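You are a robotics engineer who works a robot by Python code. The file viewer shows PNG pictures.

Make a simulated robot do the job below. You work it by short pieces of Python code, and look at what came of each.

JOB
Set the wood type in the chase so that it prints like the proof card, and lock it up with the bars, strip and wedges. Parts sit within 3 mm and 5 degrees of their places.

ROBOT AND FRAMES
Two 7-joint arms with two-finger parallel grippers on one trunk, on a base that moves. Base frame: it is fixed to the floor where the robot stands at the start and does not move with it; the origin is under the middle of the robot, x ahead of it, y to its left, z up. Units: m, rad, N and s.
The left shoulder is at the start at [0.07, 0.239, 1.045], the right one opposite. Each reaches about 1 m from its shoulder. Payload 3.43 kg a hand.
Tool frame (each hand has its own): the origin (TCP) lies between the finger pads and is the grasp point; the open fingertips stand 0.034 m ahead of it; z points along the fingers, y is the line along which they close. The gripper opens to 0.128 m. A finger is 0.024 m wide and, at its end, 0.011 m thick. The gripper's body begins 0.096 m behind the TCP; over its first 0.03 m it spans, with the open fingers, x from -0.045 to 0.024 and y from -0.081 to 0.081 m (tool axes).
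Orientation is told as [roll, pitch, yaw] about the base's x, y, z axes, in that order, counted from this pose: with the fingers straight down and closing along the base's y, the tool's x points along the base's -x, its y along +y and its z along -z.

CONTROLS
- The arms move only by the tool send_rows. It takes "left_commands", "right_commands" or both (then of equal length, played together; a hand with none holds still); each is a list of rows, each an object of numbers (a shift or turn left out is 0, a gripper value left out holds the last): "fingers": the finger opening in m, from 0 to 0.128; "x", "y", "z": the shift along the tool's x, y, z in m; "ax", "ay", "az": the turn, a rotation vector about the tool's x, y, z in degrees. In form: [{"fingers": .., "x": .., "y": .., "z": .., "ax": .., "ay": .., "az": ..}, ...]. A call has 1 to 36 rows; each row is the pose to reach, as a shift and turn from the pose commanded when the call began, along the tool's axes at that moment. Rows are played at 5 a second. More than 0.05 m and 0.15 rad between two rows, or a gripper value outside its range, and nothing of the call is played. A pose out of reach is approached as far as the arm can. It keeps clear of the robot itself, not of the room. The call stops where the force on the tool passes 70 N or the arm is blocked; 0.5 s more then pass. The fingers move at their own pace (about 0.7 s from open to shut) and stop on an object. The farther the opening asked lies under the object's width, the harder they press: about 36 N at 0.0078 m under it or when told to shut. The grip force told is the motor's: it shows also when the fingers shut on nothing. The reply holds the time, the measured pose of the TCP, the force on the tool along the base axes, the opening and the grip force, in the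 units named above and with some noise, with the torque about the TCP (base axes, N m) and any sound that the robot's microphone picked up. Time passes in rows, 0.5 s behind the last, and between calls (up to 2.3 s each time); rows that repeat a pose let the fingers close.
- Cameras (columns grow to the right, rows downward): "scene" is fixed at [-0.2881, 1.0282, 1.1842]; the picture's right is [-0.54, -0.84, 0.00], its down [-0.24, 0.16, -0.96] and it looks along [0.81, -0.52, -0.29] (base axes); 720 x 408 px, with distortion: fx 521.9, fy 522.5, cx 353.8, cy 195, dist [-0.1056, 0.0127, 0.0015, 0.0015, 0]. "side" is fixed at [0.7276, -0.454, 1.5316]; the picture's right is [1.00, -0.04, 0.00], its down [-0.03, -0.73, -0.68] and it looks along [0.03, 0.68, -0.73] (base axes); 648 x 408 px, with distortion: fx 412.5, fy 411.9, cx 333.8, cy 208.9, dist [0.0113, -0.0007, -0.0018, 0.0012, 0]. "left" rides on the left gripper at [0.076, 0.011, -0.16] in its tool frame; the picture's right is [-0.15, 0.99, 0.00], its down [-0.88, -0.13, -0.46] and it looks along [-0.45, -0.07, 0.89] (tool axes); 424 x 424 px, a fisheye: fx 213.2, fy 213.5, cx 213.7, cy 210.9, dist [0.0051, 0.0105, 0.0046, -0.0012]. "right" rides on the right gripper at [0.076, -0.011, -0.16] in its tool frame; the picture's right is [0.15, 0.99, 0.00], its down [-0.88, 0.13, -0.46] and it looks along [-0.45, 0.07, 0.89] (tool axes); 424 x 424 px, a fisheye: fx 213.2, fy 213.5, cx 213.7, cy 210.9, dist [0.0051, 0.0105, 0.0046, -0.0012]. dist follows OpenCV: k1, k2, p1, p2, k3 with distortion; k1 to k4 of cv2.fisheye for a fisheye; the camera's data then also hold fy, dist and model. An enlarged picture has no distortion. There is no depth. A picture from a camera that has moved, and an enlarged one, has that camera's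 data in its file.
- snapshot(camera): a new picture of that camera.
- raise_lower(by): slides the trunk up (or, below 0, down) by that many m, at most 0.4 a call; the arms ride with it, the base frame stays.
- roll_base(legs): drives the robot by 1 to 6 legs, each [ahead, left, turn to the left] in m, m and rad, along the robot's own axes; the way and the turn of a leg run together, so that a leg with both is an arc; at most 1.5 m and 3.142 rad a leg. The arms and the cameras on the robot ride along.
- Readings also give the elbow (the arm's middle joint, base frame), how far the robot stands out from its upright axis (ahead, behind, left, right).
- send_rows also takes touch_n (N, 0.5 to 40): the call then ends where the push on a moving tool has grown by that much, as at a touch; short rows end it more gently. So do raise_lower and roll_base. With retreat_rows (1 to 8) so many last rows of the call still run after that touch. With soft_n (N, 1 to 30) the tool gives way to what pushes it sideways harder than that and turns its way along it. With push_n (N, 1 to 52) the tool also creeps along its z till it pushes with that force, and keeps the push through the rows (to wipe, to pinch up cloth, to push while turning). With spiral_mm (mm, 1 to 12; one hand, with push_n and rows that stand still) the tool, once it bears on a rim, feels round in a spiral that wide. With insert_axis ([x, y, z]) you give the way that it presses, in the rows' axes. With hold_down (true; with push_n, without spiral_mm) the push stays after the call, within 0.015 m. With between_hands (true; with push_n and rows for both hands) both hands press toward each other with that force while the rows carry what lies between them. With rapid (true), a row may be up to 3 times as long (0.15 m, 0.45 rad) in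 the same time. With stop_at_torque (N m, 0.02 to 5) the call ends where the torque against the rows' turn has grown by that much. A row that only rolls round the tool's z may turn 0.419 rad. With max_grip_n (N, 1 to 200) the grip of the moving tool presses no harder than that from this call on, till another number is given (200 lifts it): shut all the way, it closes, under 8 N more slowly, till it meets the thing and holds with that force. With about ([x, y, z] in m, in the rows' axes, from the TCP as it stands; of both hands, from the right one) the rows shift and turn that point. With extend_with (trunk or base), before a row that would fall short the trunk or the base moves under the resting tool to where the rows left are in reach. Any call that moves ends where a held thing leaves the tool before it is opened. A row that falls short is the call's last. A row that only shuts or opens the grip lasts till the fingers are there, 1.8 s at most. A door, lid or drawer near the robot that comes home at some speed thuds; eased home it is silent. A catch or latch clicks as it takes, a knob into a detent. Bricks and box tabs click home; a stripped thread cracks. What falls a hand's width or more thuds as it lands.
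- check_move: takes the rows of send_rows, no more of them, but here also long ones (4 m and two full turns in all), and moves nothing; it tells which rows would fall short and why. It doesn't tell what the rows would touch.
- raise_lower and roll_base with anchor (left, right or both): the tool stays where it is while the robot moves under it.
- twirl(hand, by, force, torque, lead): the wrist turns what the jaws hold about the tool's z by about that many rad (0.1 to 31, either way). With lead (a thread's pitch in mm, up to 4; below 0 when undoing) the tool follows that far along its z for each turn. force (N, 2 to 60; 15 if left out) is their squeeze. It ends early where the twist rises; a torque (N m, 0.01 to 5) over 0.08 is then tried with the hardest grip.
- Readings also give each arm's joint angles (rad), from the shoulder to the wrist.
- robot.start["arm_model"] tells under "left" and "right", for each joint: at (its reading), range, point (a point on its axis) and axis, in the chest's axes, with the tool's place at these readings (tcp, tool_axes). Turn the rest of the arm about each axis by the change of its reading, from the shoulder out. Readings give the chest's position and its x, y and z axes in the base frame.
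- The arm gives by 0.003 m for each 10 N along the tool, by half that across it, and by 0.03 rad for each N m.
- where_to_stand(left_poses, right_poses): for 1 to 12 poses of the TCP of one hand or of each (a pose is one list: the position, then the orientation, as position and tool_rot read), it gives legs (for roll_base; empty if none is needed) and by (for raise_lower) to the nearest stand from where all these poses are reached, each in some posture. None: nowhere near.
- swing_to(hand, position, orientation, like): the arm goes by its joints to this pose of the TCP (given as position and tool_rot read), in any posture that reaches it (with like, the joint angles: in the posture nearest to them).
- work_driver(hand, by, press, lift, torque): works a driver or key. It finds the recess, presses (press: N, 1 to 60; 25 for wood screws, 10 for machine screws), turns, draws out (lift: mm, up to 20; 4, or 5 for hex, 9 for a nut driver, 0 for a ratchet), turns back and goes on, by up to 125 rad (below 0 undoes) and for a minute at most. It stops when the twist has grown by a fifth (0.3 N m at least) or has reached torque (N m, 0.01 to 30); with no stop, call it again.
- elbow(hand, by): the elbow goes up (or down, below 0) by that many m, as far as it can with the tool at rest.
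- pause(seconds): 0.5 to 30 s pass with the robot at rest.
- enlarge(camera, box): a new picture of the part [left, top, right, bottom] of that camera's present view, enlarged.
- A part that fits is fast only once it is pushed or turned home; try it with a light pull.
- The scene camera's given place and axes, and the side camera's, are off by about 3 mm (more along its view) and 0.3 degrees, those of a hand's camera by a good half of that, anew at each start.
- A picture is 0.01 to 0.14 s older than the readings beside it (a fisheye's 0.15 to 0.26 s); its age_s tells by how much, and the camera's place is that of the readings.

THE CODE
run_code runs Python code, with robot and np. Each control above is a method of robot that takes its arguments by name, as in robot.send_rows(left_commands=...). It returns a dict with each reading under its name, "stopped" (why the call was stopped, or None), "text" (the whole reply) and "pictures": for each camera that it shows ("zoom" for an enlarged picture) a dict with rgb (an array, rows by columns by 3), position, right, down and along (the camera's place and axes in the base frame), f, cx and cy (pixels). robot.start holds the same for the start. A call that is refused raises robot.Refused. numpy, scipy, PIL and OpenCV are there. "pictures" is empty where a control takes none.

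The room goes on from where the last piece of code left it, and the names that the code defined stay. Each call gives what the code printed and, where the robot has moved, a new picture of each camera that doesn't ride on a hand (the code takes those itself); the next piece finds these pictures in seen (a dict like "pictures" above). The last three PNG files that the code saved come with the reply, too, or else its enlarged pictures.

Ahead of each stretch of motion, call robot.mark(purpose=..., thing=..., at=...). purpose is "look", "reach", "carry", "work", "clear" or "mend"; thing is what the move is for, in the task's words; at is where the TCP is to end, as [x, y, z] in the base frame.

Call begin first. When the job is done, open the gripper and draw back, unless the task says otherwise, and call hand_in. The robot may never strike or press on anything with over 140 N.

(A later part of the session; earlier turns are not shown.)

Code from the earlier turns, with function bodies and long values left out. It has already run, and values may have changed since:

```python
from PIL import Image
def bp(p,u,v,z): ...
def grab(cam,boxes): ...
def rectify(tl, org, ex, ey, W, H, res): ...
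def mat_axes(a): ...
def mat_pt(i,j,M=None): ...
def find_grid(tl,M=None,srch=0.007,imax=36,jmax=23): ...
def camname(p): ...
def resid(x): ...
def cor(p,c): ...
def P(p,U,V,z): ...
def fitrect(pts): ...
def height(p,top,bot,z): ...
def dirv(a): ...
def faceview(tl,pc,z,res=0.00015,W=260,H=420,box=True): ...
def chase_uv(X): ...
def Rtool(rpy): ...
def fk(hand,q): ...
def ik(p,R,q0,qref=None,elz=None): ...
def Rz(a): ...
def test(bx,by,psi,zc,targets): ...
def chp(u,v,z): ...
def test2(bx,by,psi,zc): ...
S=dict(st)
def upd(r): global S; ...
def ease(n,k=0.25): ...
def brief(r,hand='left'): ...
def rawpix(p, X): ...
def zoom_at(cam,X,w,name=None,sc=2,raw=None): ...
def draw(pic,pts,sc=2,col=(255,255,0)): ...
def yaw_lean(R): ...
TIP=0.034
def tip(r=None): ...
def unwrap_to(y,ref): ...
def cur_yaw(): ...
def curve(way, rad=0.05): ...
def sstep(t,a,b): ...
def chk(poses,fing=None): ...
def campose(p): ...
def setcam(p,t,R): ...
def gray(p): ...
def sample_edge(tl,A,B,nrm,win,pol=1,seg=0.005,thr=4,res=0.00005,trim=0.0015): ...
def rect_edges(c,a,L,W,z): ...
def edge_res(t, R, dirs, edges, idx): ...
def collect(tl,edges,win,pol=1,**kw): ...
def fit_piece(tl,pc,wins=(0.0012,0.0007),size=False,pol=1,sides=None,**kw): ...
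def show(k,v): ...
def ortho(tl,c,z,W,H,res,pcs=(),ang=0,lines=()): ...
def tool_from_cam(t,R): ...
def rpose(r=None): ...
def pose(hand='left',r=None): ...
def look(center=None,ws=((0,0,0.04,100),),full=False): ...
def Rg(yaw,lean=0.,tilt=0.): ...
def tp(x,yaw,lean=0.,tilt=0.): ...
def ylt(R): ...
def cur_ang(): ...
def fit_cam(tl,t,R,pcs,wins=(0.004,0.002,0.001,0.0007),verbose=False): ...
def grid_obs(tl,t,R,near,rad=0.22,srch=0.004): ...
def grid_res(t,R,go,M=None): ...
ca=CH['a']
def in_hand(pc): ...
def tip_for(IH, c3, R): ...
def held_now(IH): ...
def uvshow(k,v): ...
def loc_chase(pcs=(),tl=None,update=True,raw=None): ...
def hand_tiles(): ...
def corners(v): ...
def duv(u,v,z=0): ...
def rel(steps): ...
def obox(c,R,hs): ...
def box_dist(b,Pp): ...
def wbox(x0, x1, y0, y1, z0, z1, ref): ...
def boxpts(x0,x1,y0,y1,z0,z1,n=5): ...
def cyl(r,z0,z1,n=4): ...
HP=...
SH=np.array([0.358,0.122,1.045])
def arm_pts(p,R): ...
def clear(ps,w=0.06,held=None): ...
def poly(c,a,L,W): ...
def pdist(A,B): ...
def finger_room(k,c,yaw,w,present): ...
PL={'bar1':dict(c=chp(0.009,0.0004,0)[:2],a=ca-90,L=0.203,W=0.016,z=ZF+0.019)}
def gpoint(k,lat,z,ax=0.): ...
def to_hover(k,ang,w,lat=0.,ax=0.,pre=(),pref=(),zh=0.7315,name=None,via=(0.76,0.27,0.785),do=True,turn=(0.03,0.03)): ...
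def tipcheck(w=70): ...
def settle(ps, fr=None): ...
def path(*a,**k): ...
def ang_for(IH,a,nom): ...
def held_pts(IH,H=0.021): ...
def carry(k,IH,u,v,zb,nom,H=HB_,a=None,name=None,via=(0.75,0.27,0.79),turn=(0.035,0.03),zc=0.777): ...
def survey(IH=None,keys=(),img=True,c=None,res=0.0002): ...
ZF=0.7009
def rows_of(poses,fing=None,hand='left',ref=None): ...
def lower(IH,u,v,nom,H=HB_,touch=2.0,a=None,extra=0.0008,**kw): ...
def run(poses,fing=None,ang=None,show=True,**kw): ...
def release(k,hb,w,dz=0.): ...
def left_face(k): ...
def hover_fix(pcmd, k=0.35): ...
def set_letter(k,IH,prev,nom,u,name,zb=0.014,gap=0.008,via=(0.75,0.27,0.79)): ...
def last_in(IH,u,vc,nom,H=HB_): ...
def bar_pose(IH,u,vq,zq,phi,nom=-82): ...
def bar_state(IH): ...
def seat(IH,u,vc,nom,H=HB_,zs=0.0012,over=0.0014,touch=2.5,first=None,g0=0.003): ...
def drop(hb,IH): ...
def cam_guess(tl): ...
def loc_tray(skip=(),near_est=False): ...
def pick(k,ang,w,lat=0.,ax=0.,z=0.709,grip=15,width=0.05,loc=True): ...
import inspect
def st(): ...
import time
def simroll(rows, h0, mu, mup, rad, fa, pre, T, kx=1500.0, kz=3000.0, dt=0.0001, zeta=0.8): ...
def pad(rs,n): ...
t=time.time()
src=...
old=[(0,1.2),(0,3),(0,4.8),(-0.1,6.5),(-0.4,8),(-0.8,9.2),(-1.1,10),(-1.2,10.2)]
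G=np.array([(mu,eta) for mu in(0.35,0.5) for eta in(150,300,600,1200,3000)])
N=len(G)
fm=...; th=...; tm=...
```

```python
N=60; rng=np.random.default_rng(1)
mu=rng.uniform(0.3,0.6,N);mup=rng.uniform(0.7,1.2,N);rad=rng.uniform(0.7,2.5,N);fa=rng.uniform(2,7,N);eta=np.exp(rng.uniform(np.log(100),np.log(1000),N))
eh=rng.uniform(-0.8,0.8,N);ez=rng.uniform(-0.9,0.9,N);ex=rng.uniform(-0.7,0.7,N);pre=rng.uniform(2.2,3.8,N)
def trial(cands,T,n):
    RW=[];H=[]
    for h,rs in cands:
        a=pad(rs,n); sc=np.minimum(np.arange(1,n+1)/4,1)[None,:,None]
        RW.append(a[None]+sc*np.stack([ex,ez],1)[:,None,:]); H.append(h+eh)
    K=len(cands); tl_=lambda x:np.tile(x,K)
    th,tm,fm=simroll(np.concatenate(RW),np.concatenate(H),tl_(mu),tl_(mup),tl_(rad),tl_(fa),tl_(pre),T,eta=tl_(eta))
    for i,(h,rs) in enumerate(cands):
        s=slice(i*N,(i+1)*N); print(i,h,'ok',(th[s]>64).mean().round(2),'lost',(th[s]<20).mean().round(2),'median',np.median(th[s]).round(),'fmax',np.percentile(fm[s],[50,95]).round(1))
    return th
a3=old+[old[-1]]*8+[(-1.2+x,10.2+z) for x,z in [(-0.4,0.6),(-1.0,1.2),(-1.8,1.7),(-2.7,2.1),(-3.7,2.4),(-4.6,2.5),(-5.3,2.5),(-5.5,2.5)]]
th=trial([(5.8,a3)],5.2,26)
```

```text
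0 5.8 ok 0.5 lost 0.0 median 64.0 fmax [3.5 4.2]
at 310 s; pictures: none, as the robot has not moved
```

```python
def cand(h,zs,xs): return (h,[(x,z-h) for x,z in zip(xs,zs)])
cs=[cand(4.3,[8,12.5,15.5,17.3,18.2,18.6,18.8],[0.3,0.3,-1,-3.5,-6.5,-9,-10.5]),
    cand(4.3,[8,12.5,15,16.5,17.4,17.8,18],[0.3,0.3,-1,-3.5,-6.5,-9,-10.5]),
    cand(4.3,[8,12.5,15.5,17.5,18.8,19.4,19.6],[0.3,0.3,-1,-3.5,-6.5,-9,-10.5]),
    cand(3.3,[8,12.5,15.5,17.3,18.2,18.6,18.8],[0.5,0.5,-1,-3.5,-6.5,-9,-10.5]),
    cand(5.3,[9,13,15.5,17.3,18.2,18.6,18.8],[0.3,0.3,-1,-3.5,-6.5,-9,-10.5]),
    cand(4.3,[9,14,17.3,18.6,18.8],[0.3,0,-3,-7.5,-10.5])]
t=time.time(); th=trial(cs,1.9,10); print(time.time()-t)
```

```text
0 4.3 ok 1.0 lost 0.0 median 84.0 fmax [3.7 4.5]
1 4.3 ok 1.0 lost 0.0 median 85.0 fmax [4.  5.4]
2 4.3 ok 1.0 lost 0.0 median 84.0 fmax [3.6 4.4]
3 3.3 ok 1.0 lost 0.0 median 86.0 fmax [3.7 4.7]
4 5.3 ok 1.0 lost 0.0 median 83.0 fmax [3.6 4.4]
5 4.3 ok 1.0 lost 0.0 median 87.0 fmax [3.8 4.9]
10.489106893539429
at 310 s; pictures: none, as the robot has not moved
```

```python
mup=rng.uniform(0.25,0.6,N);rad=rng.uniform(1,3.5,N)
th=trial([(5.8,a3)],5.2,26)
lost=th<20; print('lost: mup',mup[lost].round(2),'rad',rad[lost].round(1))
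th=trial(cs,1.9,10)
for i in (0,1,3): 
    s=th[i*N:(i+1)*N]; print(i,'fail mup',mup[s<64].round(2),rad[s<64].round(1))
```

```text
0 5.8 ok 0.47 lost 0.03 median 62.0 fmax [3.4 4.2]
lost: mup [0.49 0.6 ] rad [3.4 3.4]
0 4.3 ok 1.0 lost 0.0 median 83.0 fmax [3.5 4.3]
1 4.3 ok 1.0 lost 0.0 median 84.0 fmax [3.9 4.8]
2 4.3 ok 1.0 lost 0.0 median 83.0 fmax [3.4 4.3]
3 3.3 ok 1.0 lost 0.0 median 85.0 fmax [3.5 4.4]
4 5.3 ok 1.0 lost 0.0 median 82.0 fmax [3.5 4.3]
5 4.3 ok 1.0 lost 0.0 median 87.0 fmax [3.6 4.3]
0 fail mup [] []
1 fail mup [] []
3 fail mup [] []
at 310 s; pictures: none, as the robot has not moved
```

```python
ang=[ca-90,0,0]; wv=0.112
def padpose(u,z,v=5.1): return tp(chp((u-wv*500)/1000,v/1000,ZF+z/1000),*ang)
robot.mark(purpose='mend',thing='dark strip',at=padpose(83,4.2)[0].tolist())
ps=[padpose(*x) for x in [(81,18.5),(86,18.5),(89.5,17.5),(90,14),(90,9),(89.5,5.5),(88.8,4.3),(88.5,4.2),(88.5,4.2)]]
r=run(ps,wv,ang=ang,max_grip_n=25,touch_n=3)
assert not r['stopped']
h=st()
ps=[padpose(*x) for x in [(87,4.2),(85.3,4.2),(83.8,4.2),(83.0,4.2),(83.0,4.2),(83.0,4.2)]]
r=run(ps,ang=ang)
h=st()
```

```text
t311.6 stop=- F [-0.9, -0.5, -0.9] w 0.1121 g 0.1 q [91, 105, -101, 100, 88, -80, -77] el [0.35 0.55 1.03]
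loc 26 pts med 0.12 camoff [-0.2 -2.1  0.1] rot [ 0.19 -0.23  0.04] tip err(u,v,z) [-0.2 -0.   0.9] ang err [ 0.24  0.11 -0.12] walls(head,foot,left,right) [(0.26, 16), (-0.09, 12), (0.18, 12), None]
  tip [32.3  5.1] 5.14 pad u 88.4 [0.6839, 0.5571, 0.7374]
t312.9 stop=- F [-3.47, -0.66, -1.36] w 0.113 g 2.3 q [90, 105, -101, 100, 88, -80, -77] el [0.35 0.55 1.03]
loc 26 pts med 0.13 camoff [-0.4 -2.2 -1.4] rot [ 0.21 -0.21 -0.01] tip err(u,v,z) [ 1.6  0.3 -0.6] ang err [-0.11 -0.06 -0.07] walls(head,foot,left,right) [(0.26, 16), (-0.09, 14), (0.2, 12), None]
  tip [28.6  5.4] 3.63 pad u 85.1 [0.6876, 0.5581, 0.7356]
at 313 s; pictures: scene, side, 1350_zoom.png, 1351_zoom.png, 1352_zoom.png
```

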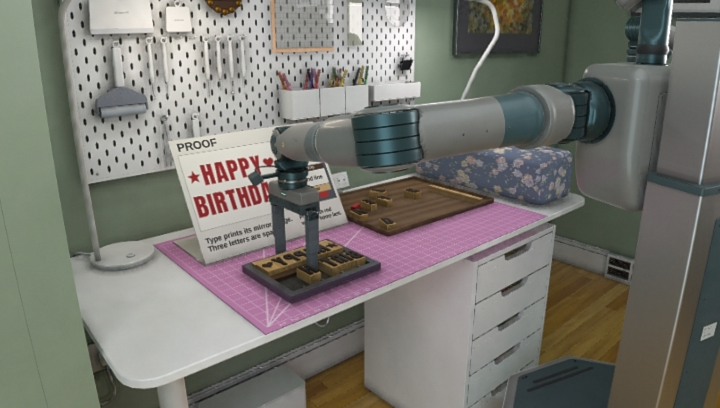

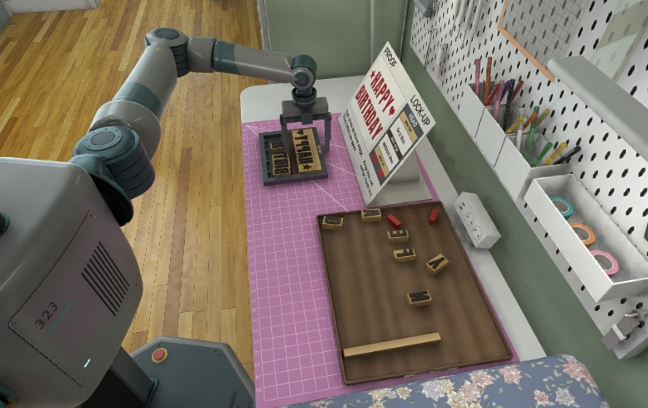

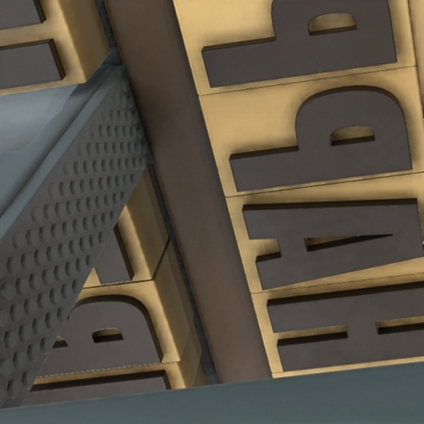

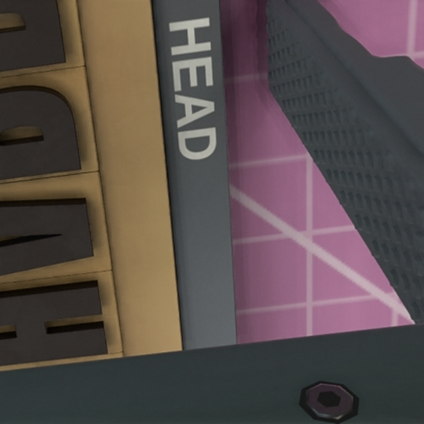

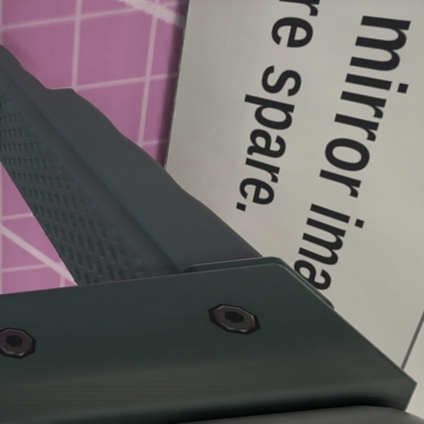

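```python
robot.mark(purpose='mend',thing='dark strip',at=padpose(74,19)[0].tolist())
r=run(rel([(0.6,0,0.3),(1.0,0,2.0),(1.2,0,4.0),(1.2,0,5.0),(1.2,0,5.0)]))
h=st()
zoom_at('scene',chp(0.08,0.06,ZF+0.01),120,'z1.png',sc=2)
zoom_at('side',chp(0.08,0.0,ZF+0.01),110,'z2.png',sc=2)
```

```text
t314.1 stop=- F [-3.2, 0.7, -1.1] w 0.1129 g 1.0 q [90, 105, -100, 100, 88, -81, -77] el [0.35 0.55 1.03]
loc 27 pts med 0.16 camoff [ 0.2 -1.2 -2.3] rot [ 0.13 -0.27  0.04] tip err(u,v,z) [-0.8  0.4 -1.7] ang err [-0.01 -0.01  0.04] walls(head,foot,left,right) [(0.34, 16), (-0.09, 14), (0.23, 12), None]
  tip [29.   5.8] 6.88 pad u 85.4 [0.6871, 0.5572, 0.7404]
at 314 s; pictures: scene, side, z1.png, z2.png
```

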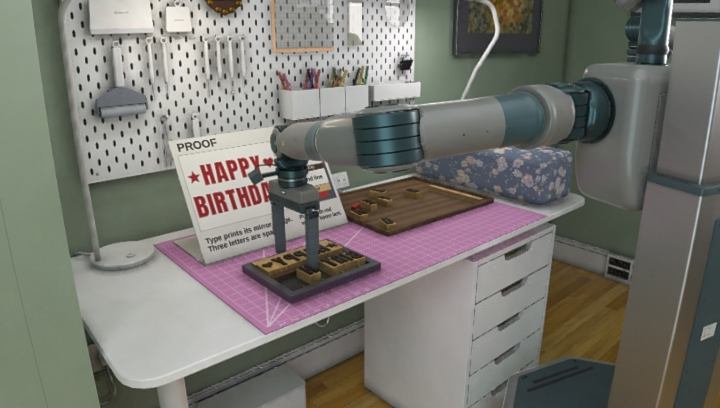

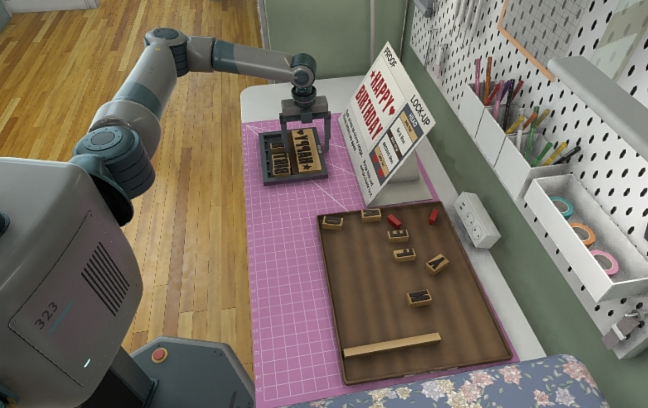

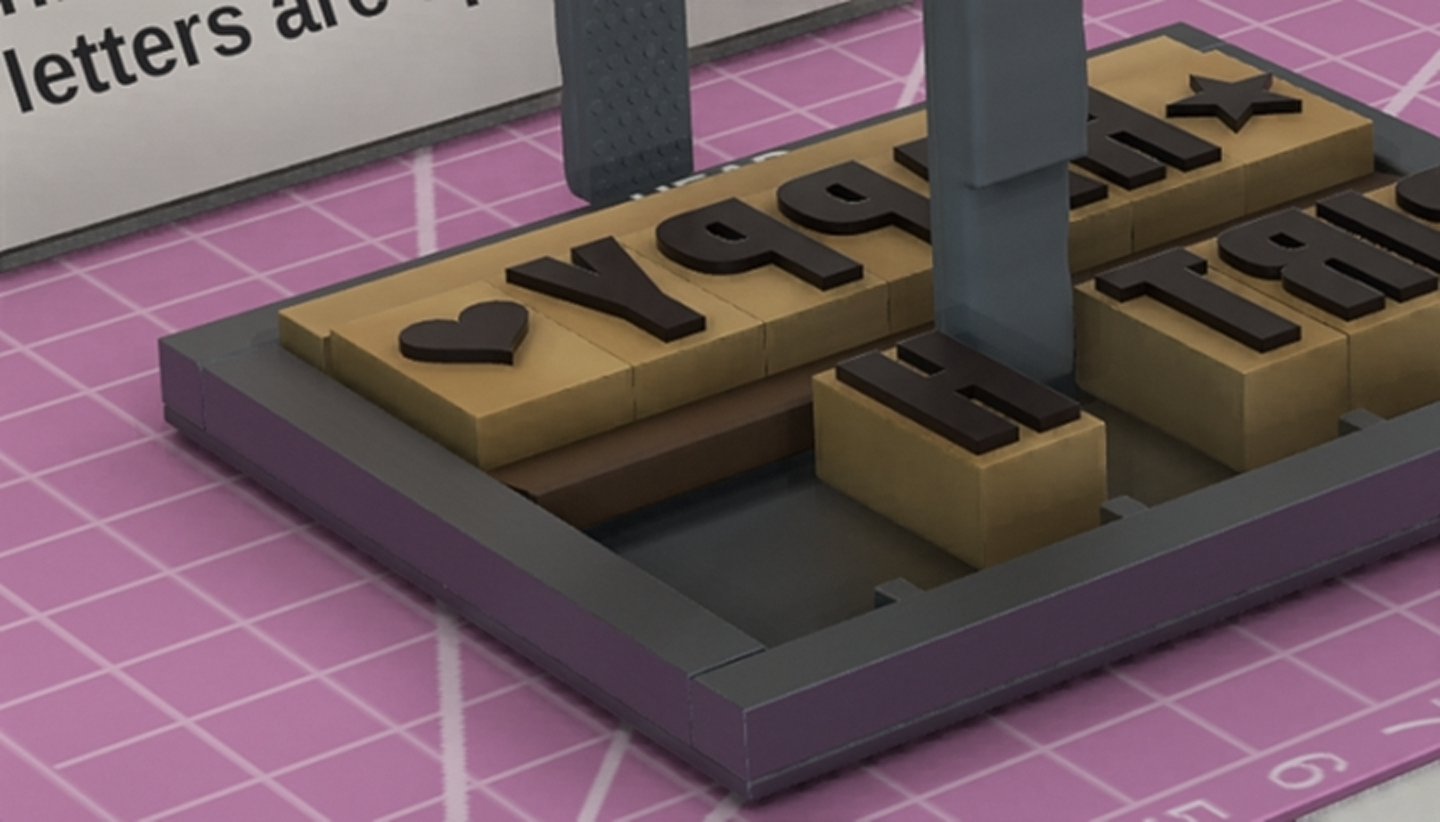

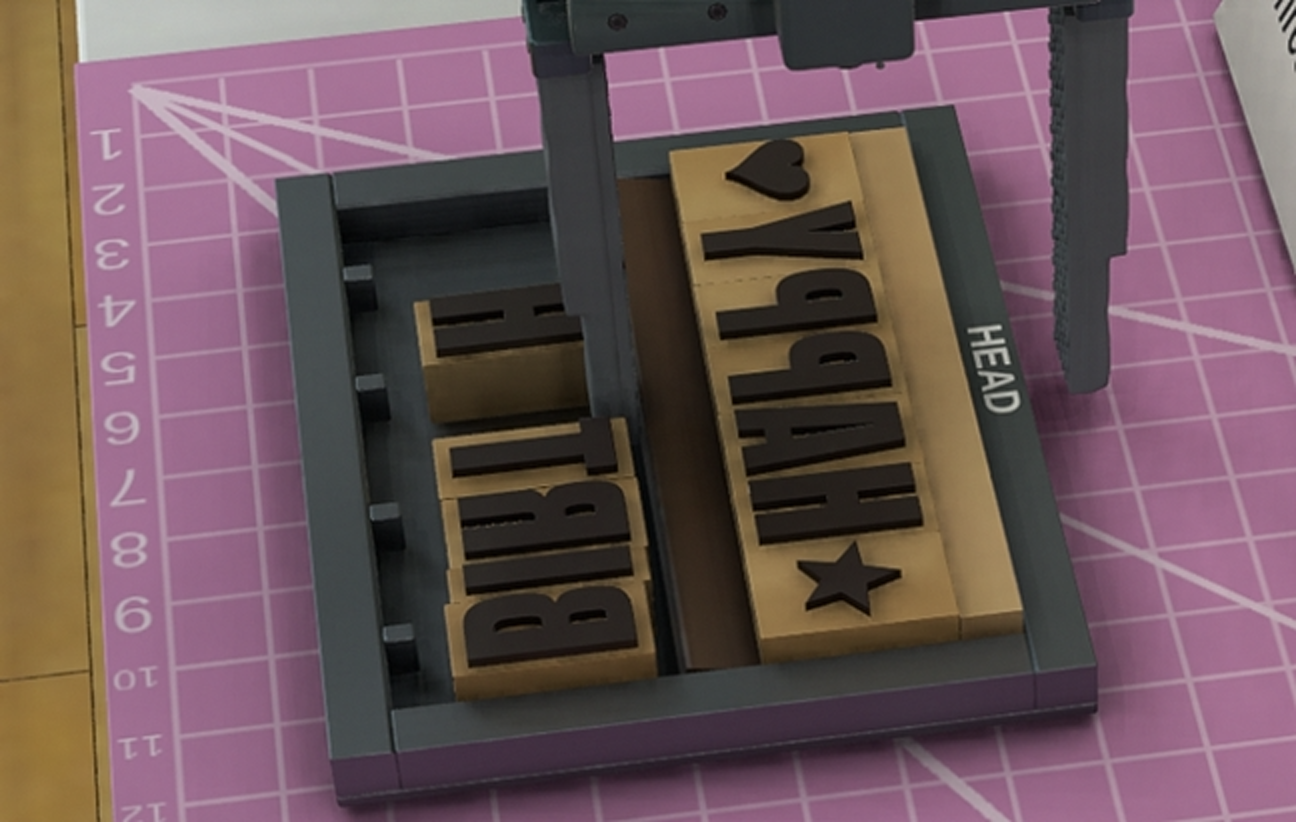

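```python
z0=7.8
r=run(rel([(x,0,z-z0) for x,z in zip([-0.1,-0.3,-1.4,-3.8,-6.8,-9.5,-11.3,-11.5],[9.8,12.8,15.3,17.0,17.9,18.3,18.5,18.5])]))
h=st()
zoom_at('scene',chp(0.08,0.06,ZF+0.01),120,'z1.png',sc=2)
zoom_at('side',chp(0.08,0.0,ZF+0.01),110,'z2.png',sc=2)
```

```text
t315.9 stop=- F [-0.4, 0.8, 0.0] w 0.1119 g 0.0 q [91, 103, -98, 98, 89, -82, -78] el [0.36 0.56 1.03]
loc 28 pts med 0.12 camoff [-0.  -1.1 -1.6] rot [ 0.07 -0.15  0.03] tip err(u,v,z) [-0.7 -1.2  1.8] ang err [-0.1   0.01 -0.04] walls(head,foot,left,right) [(0.18, 17), (-0.11, 14), (0.19, 12), None]
  tip [16.8  4.6] 19.4 pad u 72.8 [0.699, 0.5589, 0.7509]
at 316 s; pictures: scene, side, z1.png, z2.png
```

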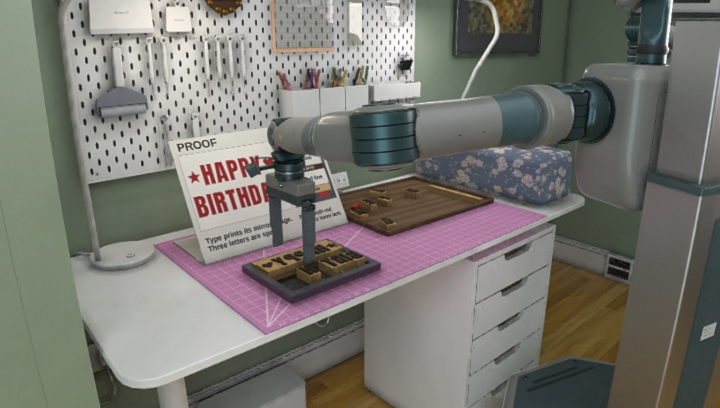

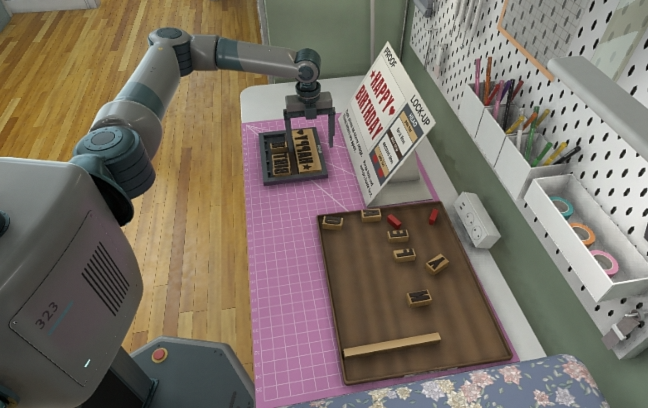

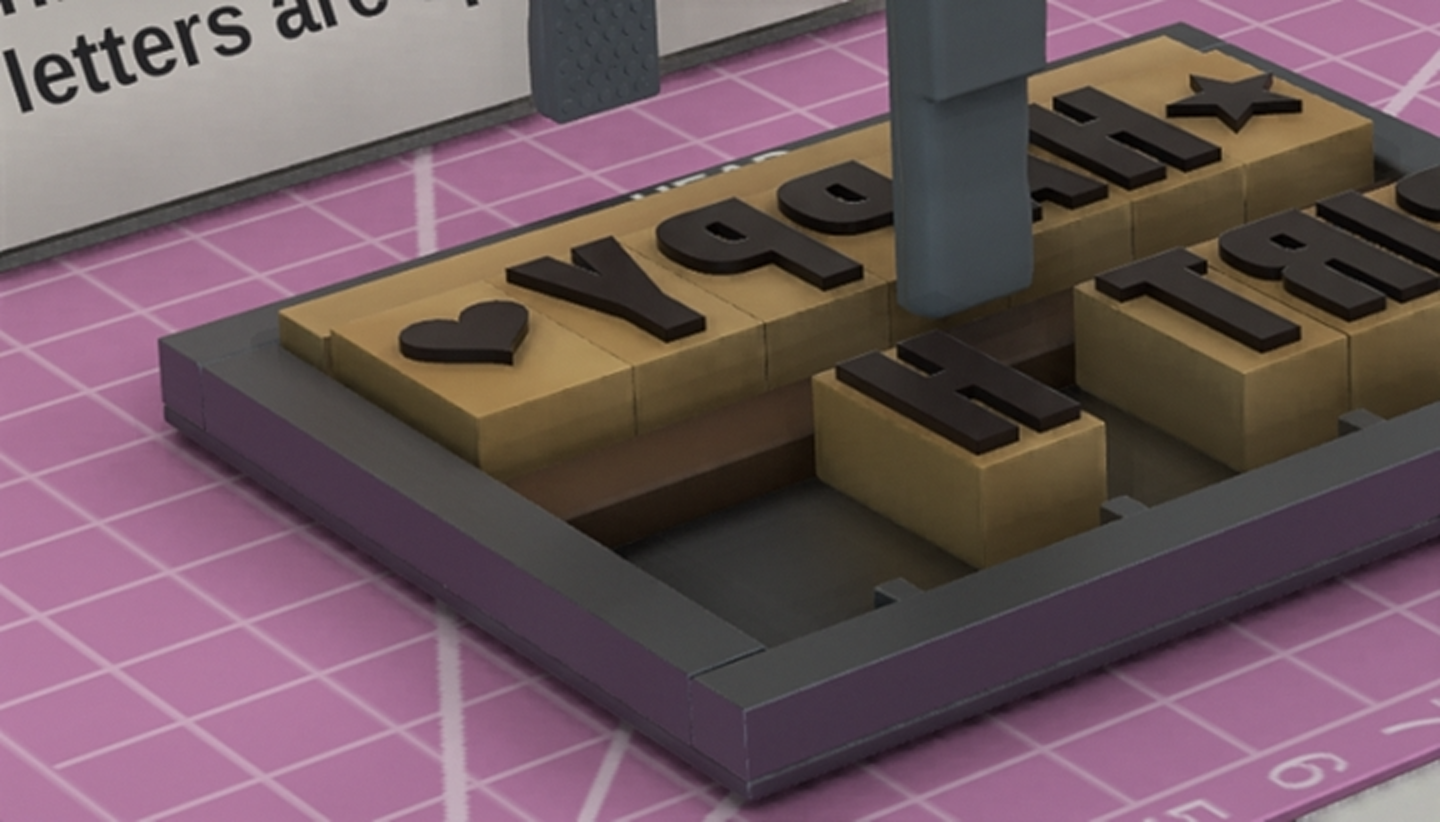

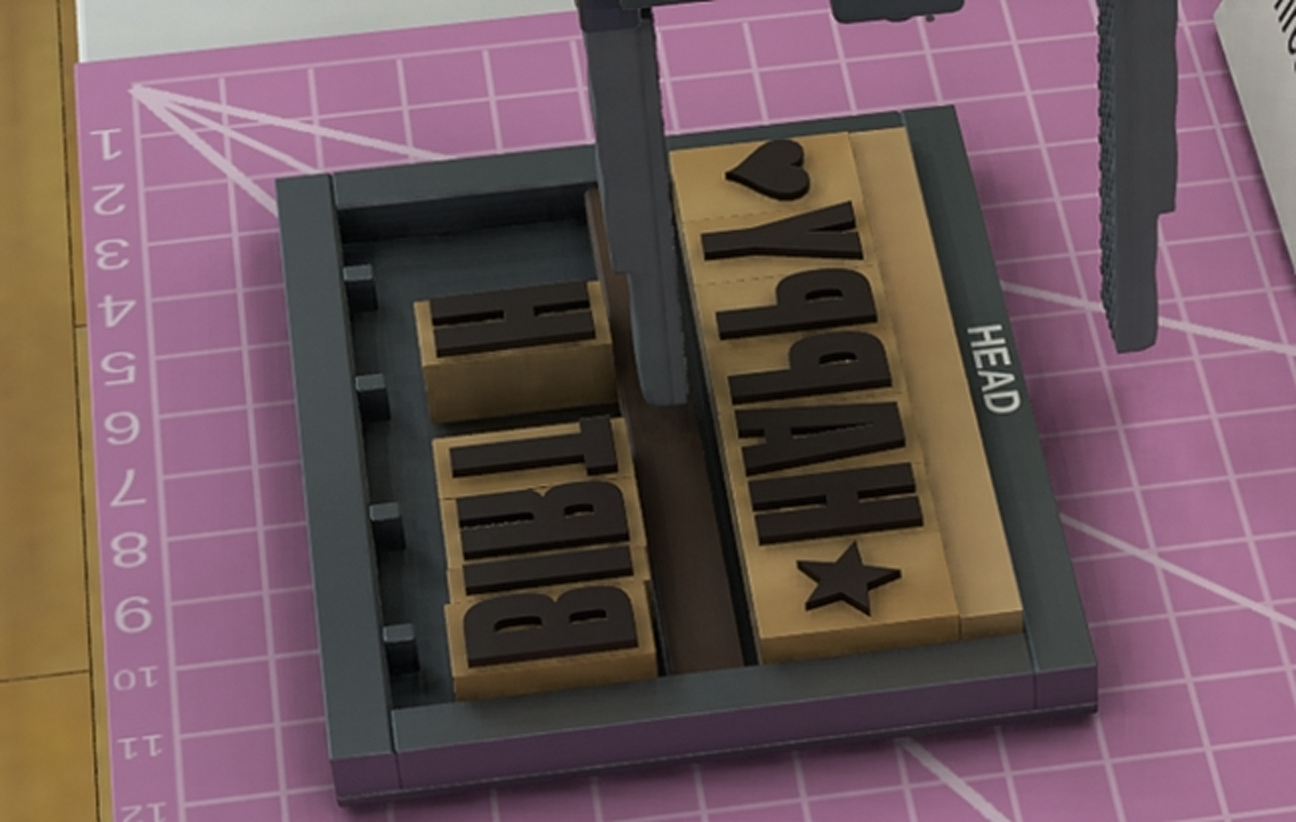

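```python
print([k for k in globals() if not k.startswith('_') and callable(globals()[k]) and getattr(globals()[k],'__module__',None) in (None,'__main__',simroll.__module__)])
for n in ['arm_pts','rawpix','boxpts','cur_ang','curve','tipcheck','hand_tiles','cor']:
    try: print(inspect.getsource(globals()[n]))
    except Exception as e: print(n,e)
print(HP.min(0),HP.max(0),TIP)
print({k:(v['range'] if isinstance(v,dict) and 'range' in v else v) for k,v in enumerate(robot.start['arm_model']['left']['joints'])} if 'joints' in robot.start['arm_model']['left'] else robot.start['arm_model']['left'])
```

```text
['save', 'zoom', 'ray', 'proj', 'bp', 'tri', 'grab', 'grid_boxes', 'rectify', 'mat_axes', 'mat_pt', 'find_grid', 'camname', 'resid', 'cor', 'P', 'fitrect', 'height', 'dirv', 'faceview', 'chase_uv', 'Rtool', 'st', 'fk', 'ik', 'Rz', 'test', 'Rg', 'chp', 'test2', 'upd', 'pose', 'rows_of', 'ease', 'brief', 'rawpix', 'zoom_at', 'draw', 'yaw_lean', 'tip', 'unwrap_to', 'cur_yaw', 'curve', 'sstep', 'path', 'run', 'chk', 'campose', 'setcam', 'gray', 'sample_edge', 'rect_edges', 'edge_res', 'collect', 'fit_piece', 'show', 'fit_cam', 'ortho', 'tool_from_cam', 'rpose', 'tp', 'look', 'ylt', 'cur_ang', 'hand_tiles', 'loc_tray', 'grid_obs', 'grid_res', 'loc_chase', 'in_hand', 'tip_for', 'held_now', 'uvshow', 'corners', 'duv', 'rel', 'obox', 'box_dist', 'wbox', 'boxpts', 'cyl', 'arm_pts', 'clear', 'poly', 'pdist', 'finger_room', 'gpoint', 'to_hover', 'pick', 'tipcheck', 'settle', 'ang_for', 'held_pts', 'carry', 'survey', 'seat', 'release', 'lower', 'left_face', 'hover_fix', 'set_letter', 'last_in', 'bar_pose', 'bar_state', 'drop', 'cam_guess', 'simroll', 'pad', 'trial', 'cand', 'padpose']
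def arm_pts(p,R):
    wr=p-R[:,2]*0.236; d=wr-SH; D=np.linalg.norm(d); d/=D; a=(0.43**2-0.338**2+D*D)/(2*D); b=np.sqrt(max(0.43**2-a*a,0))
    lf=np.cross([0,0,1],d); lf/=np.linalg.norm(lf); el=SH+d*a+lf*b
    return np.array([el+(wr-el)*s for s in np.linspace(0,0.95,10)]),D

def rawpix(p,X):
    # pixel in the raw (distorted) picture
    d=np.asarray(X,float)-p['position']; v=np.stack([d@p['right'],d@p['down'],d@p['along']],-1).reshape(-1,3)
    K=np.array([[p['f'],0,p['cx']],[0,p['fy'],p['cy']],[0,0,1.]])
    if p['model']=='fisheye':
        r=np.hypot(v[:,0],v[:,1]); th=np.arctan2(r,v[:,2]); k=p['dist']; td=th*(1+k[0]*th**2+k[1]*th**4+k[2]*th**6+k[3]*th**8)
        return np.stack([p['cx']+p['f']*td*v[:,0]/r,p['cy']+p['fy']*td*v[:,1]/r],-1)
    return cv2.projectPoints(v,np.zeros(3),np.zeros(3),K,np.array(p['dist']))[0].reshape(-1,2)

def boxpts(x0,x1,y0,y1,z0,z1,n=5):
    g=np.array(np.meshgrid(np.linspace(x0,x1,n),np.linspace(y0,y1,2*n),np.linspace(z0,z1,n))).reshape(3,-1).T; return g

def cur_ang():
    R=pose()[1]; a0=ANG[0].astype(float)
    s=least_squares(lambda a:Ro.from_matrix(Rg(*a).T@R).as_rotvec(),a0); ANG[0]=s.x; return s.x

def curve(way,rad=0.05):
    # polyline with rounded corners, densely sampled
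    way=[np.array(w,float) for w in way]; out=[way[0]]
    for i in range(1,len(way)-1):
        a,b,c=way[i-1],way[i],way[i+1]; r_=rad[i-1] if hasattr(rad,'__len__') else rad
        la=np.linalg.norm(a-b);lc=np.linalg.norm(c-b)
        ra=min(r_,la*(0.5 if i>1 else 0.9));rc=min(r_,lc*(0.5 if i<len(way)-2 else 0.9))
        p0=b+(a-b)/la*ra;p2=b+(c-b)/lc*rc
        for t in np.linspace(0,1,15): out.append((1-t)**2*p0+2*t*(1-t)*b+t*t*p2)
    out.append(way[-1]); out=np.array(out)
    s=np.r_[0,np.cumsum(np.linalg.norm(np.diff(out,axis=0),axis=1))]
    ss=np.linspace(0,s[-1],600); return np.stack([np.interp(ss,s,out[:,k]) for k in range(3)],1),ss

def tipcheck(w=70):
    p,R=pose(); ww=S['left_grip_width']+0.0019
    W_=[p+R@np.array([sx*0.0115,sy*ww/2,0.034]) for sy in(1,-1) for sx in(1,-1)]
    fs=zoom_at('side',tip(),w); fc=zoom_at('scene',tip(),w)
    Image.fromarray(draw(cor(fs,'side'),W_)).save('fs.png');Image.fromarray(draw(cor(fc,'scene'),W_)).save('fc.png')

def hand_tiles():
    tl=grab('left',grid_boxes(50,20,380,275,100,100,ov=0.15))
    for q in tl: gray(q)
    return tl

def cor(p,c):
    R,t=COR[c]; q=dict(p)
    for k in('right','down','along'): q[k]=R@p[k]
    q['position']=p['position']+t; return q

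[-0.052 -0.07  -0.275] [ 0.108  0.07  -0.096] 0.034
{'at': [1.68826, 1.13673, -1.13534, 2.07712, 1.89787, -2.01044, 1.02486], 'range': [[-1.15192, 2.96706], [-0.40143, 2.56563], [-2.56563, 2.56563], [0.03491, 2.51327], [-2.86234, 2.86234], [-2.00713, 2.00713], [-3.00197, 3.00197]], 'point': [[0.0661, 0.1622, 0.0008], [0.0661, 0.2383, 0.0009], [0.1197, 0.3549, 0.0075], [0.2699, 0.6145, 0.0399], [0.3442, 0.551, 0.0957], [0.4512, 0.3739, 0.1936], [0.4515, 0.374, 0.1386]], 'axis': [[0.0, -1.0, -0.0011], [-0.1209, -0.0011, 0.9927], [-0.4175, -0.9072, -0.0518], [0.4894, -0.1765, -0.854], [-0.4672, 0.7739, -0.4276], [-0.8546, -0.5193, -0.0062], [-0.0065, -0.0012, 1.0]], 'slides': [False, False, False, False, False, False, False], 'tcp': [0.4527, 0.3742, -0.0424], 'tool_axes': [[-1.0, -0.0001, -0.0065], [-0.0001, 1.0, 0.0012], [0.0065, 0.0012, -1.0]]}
at 316 s; pictures: none, as the robot has not moved
```

```python
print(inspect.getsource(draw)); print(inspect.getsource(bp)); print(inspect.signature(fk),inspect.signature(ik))
f=zoom_at('side',chp(0.17,0.0,0.70),220,'z.png',sc=2); f=cor(f,'side')
W_=[chp(u/1000,v/1000,0.698) for u in (180,200,220,240) for v in(-150,-50,50,150)]
Image.fromarray(draw(f,W_)).save('z.png')
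for tilt in (72,-72):
    R=Rg(ca-90,0,tilt); print(tilt,R[:,2].round(2))
```

```text
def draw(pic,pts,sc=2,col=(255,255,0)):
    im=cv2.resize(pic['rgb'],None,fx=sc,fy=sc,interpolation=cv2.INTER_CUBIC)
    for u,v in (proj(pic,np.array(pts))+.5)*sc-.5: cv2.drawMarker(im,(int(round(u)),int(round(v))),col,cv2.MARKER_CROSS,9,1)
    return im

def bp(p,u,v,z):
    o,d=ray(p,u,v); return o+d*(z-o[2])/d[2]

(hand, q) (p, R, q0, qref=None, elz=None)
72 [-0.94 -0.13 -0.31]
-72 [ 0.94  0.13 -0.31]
at 316 s; pictures: z.png
```

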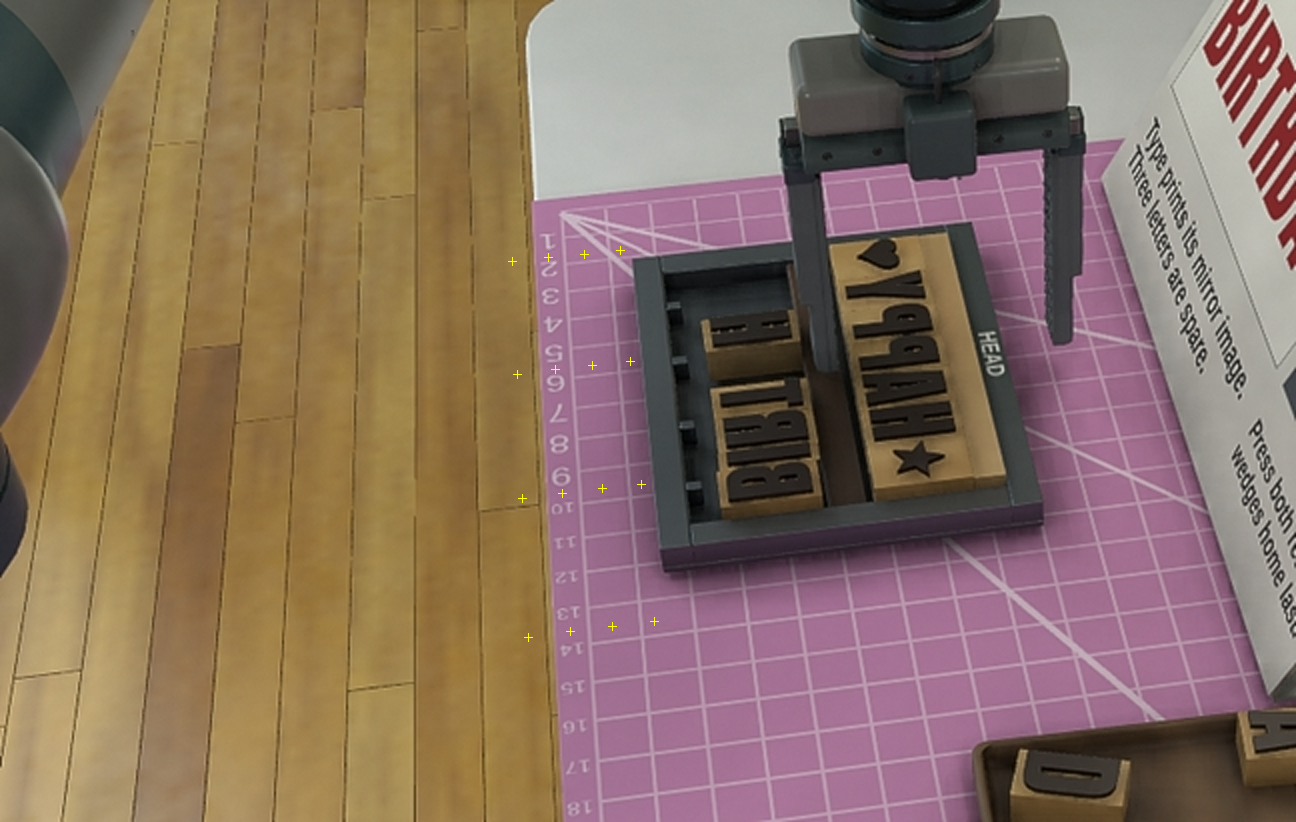

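```python
ps=[tp(chp(0.09+0.03*s,0.005,ZF+0.04+0.01*np.sin(np.pi*s)),ca-90,0,-76*s) for s in np.linspace(0,1,12)]
print(robot.check_move(left_commands=rows_of(ps))['text'])
print(SH,S['left_joint angles'],S['left_elbow'])
```

```text
every row is in reach
[0.358 0.122 1.045] [1.58, 1.806, -1.714, 1.717, 1.552, -1.435, -1.353] [0.3642, 0.5554, 1.0344]
at 316 s; pictures: scene, side
```

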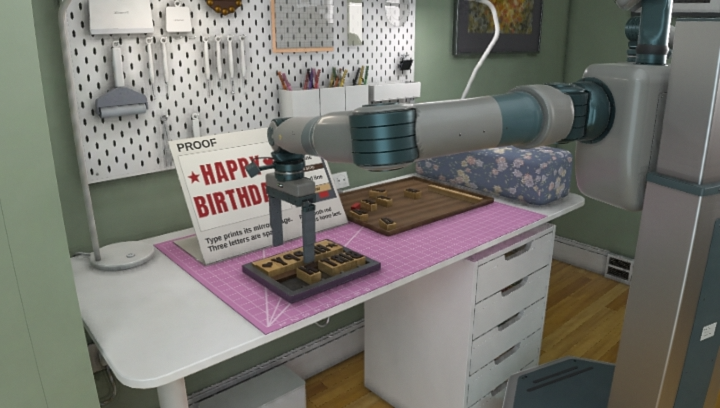

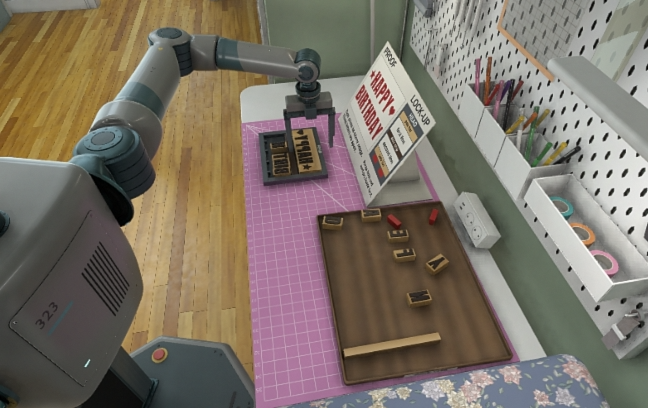

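```python
robot.mark(purpose='mend',thing='dark strip',at=padpose(85,10)[0].tolist())
r=run([padpose(*x) for x in [(72.6,17),(72.4,13.5),(72.3,11.2),(72.3,10.2)]],ang=ang,touch_n=3)
z=(tip()[2]-ZF)*1000
r=run(rel([(0,0,0),(0,0,0),(0.5,0,0),(2.5,0,0),(5,0,0),(7.5,0,0),(10,0,0),(12,0,0),(13,0,0)]),push_n=3.5)
h=st()
tl,_=survey(None,c=chp(0.08,0,0)[:2])
zoom_at('side',chp(0.08,0.0,ZF+0.01),110,'z2.png',sc=2)
```

```text
t317.1 stop=- F [-0.8, 0.8, 1.0] w 0.1119 g 0.2 q [90, 103, -99, 98, 89, -81, -77] el [0.36 0.55 1.03]
t319.4 stop=- F [1.6, -0.6, 2.3] w 0.1123 g 0.1 q [89, 105, -99, 100, 89, -81, -77] el [0.36 0.55 1.04]
loc 27 pts med 0.12 camoff [ 0.2 -1.9 -0.5] rot [ 0.24 -0.1  -0.03] tip err(u,v,z) [-1.  -0.1 -0.1] ang err [0.04 0.3  0.23] walls(head,foot,left,right) [(0.27, 16), (-0.18, 11), (0.15, 12), None]
  tip [28.3  5. ] 10.13 pad u 84.4 [0.6877, 0.5563, 0.7417]
loc 27 pts med 0.13 camoff [ 0.2 -2.  -0.6] rot [ 0.27 -0.1  -0.03] tip err(u,v,z) [-0.  -0.  -0.1] ang err [ 0.03 -0.    0.  ] walls(head,foot,left,right) [(0.26, 16), (-0.14, 12), (0.13, 12), None]
at 319 s; pictures: scene, side, o.png, z2.png
```

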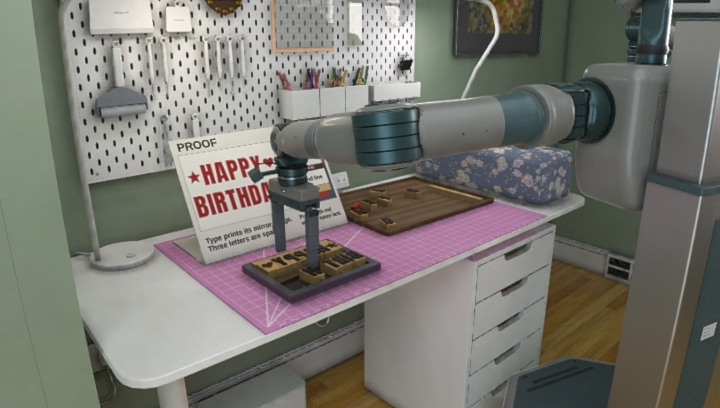

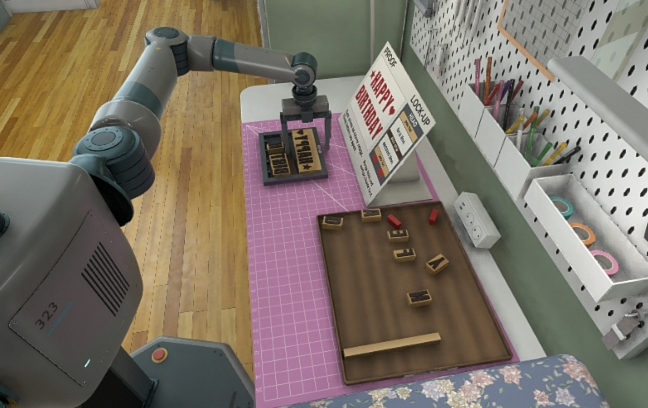

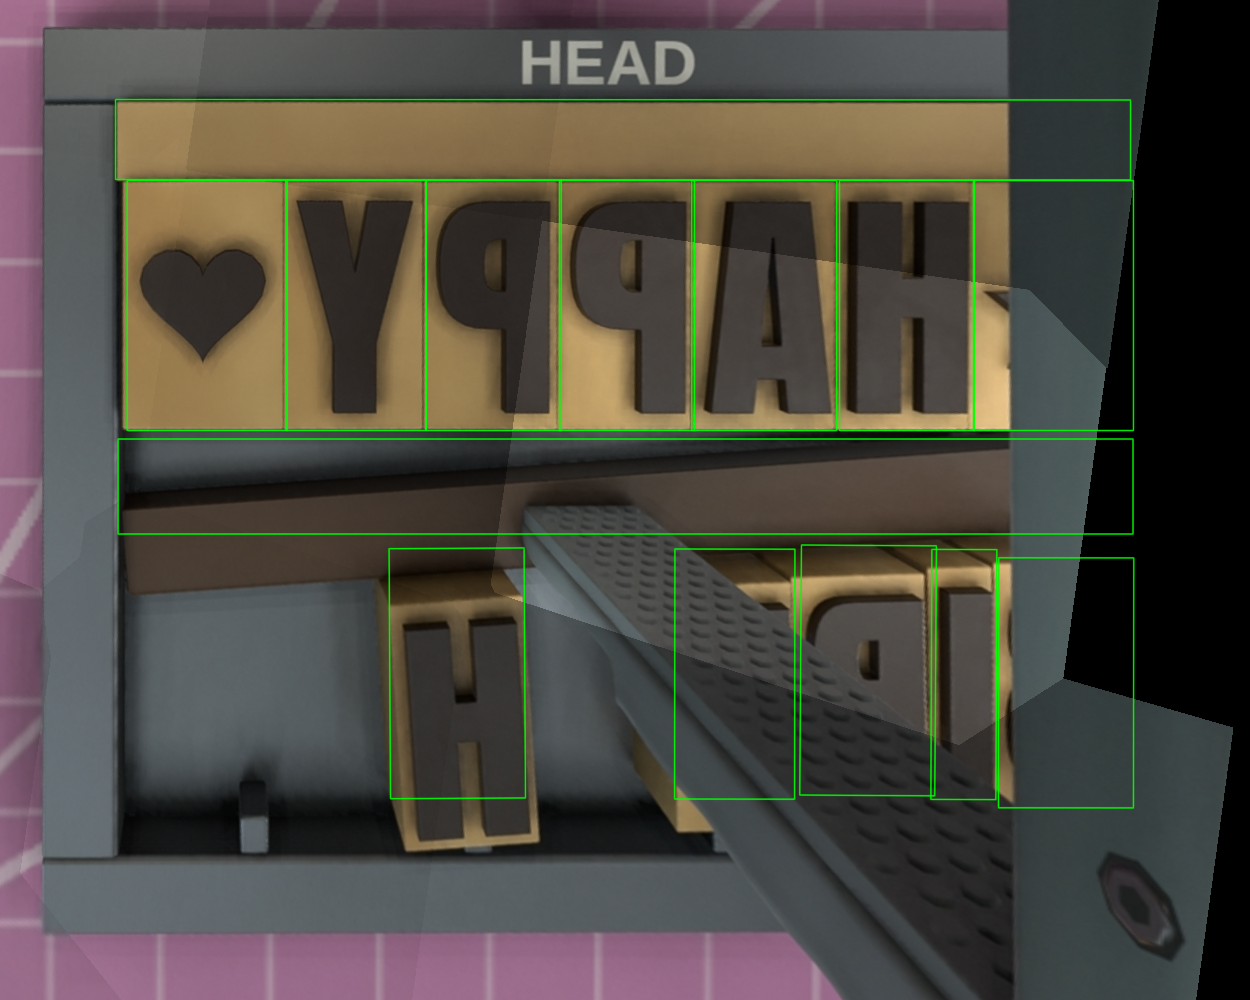

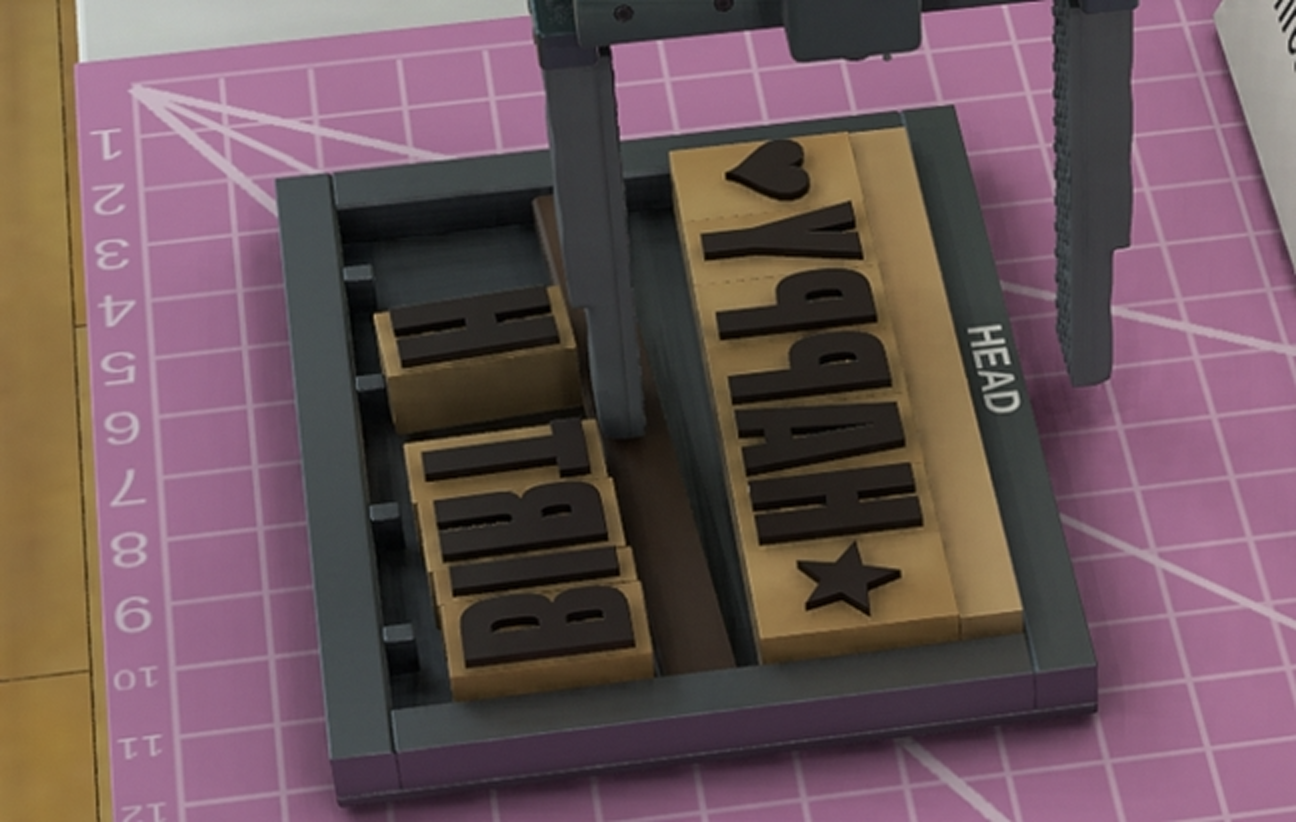

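```python
s0=dict(c=chp(0.0875,0.0,0)[:2],a=ca-90+4,L=0.203,W=0.019,z=ZF+0.010)
for pol in (0,1,-1):
    try:
        v=fit_piece(tl,s0,wins=(0.002,0.001,0.0007),pol=pol); uvshow('strip',v)
    except Exception as e: print(pol,e)
h0=dict(PL['H1'],c=chp(0.1245,0.0325,0)[:2],a=ca+4)
PL['H1']=fit_piece(tl,h0,wins=(0.002,0.001,0.0007)); uvshow('H1',PL['H1'])
sv=fit_piece(tl,s0,wins=(0.002,0.001,0.0007),pol=0)
Image.fromarray(ortho(tl,chp(0.085,0.01,0)[:2],ZF+0.010,1500,500,0.00015,[sv],ang=ca)).save('o.png')
```

```text
strip: u 88.6 v 1.5 ztop 10.0 ang -86.1 [0, 1, 38, 9] 0.03
strip: u 87.7 v -0.0 ztop 10.0 ang -86.8 [0, 3, 7, 11] 0.2
strip: u 87.7 v 1.5 ztop 10.0 ang -86.0 [0, 1, 0, 31] 0.02
H1: u 124.4 v 32.3 ztop 20.8 ang 3.8 [0, 5, 9, 9] 0.03
at 319 s; pictures: o.png
```

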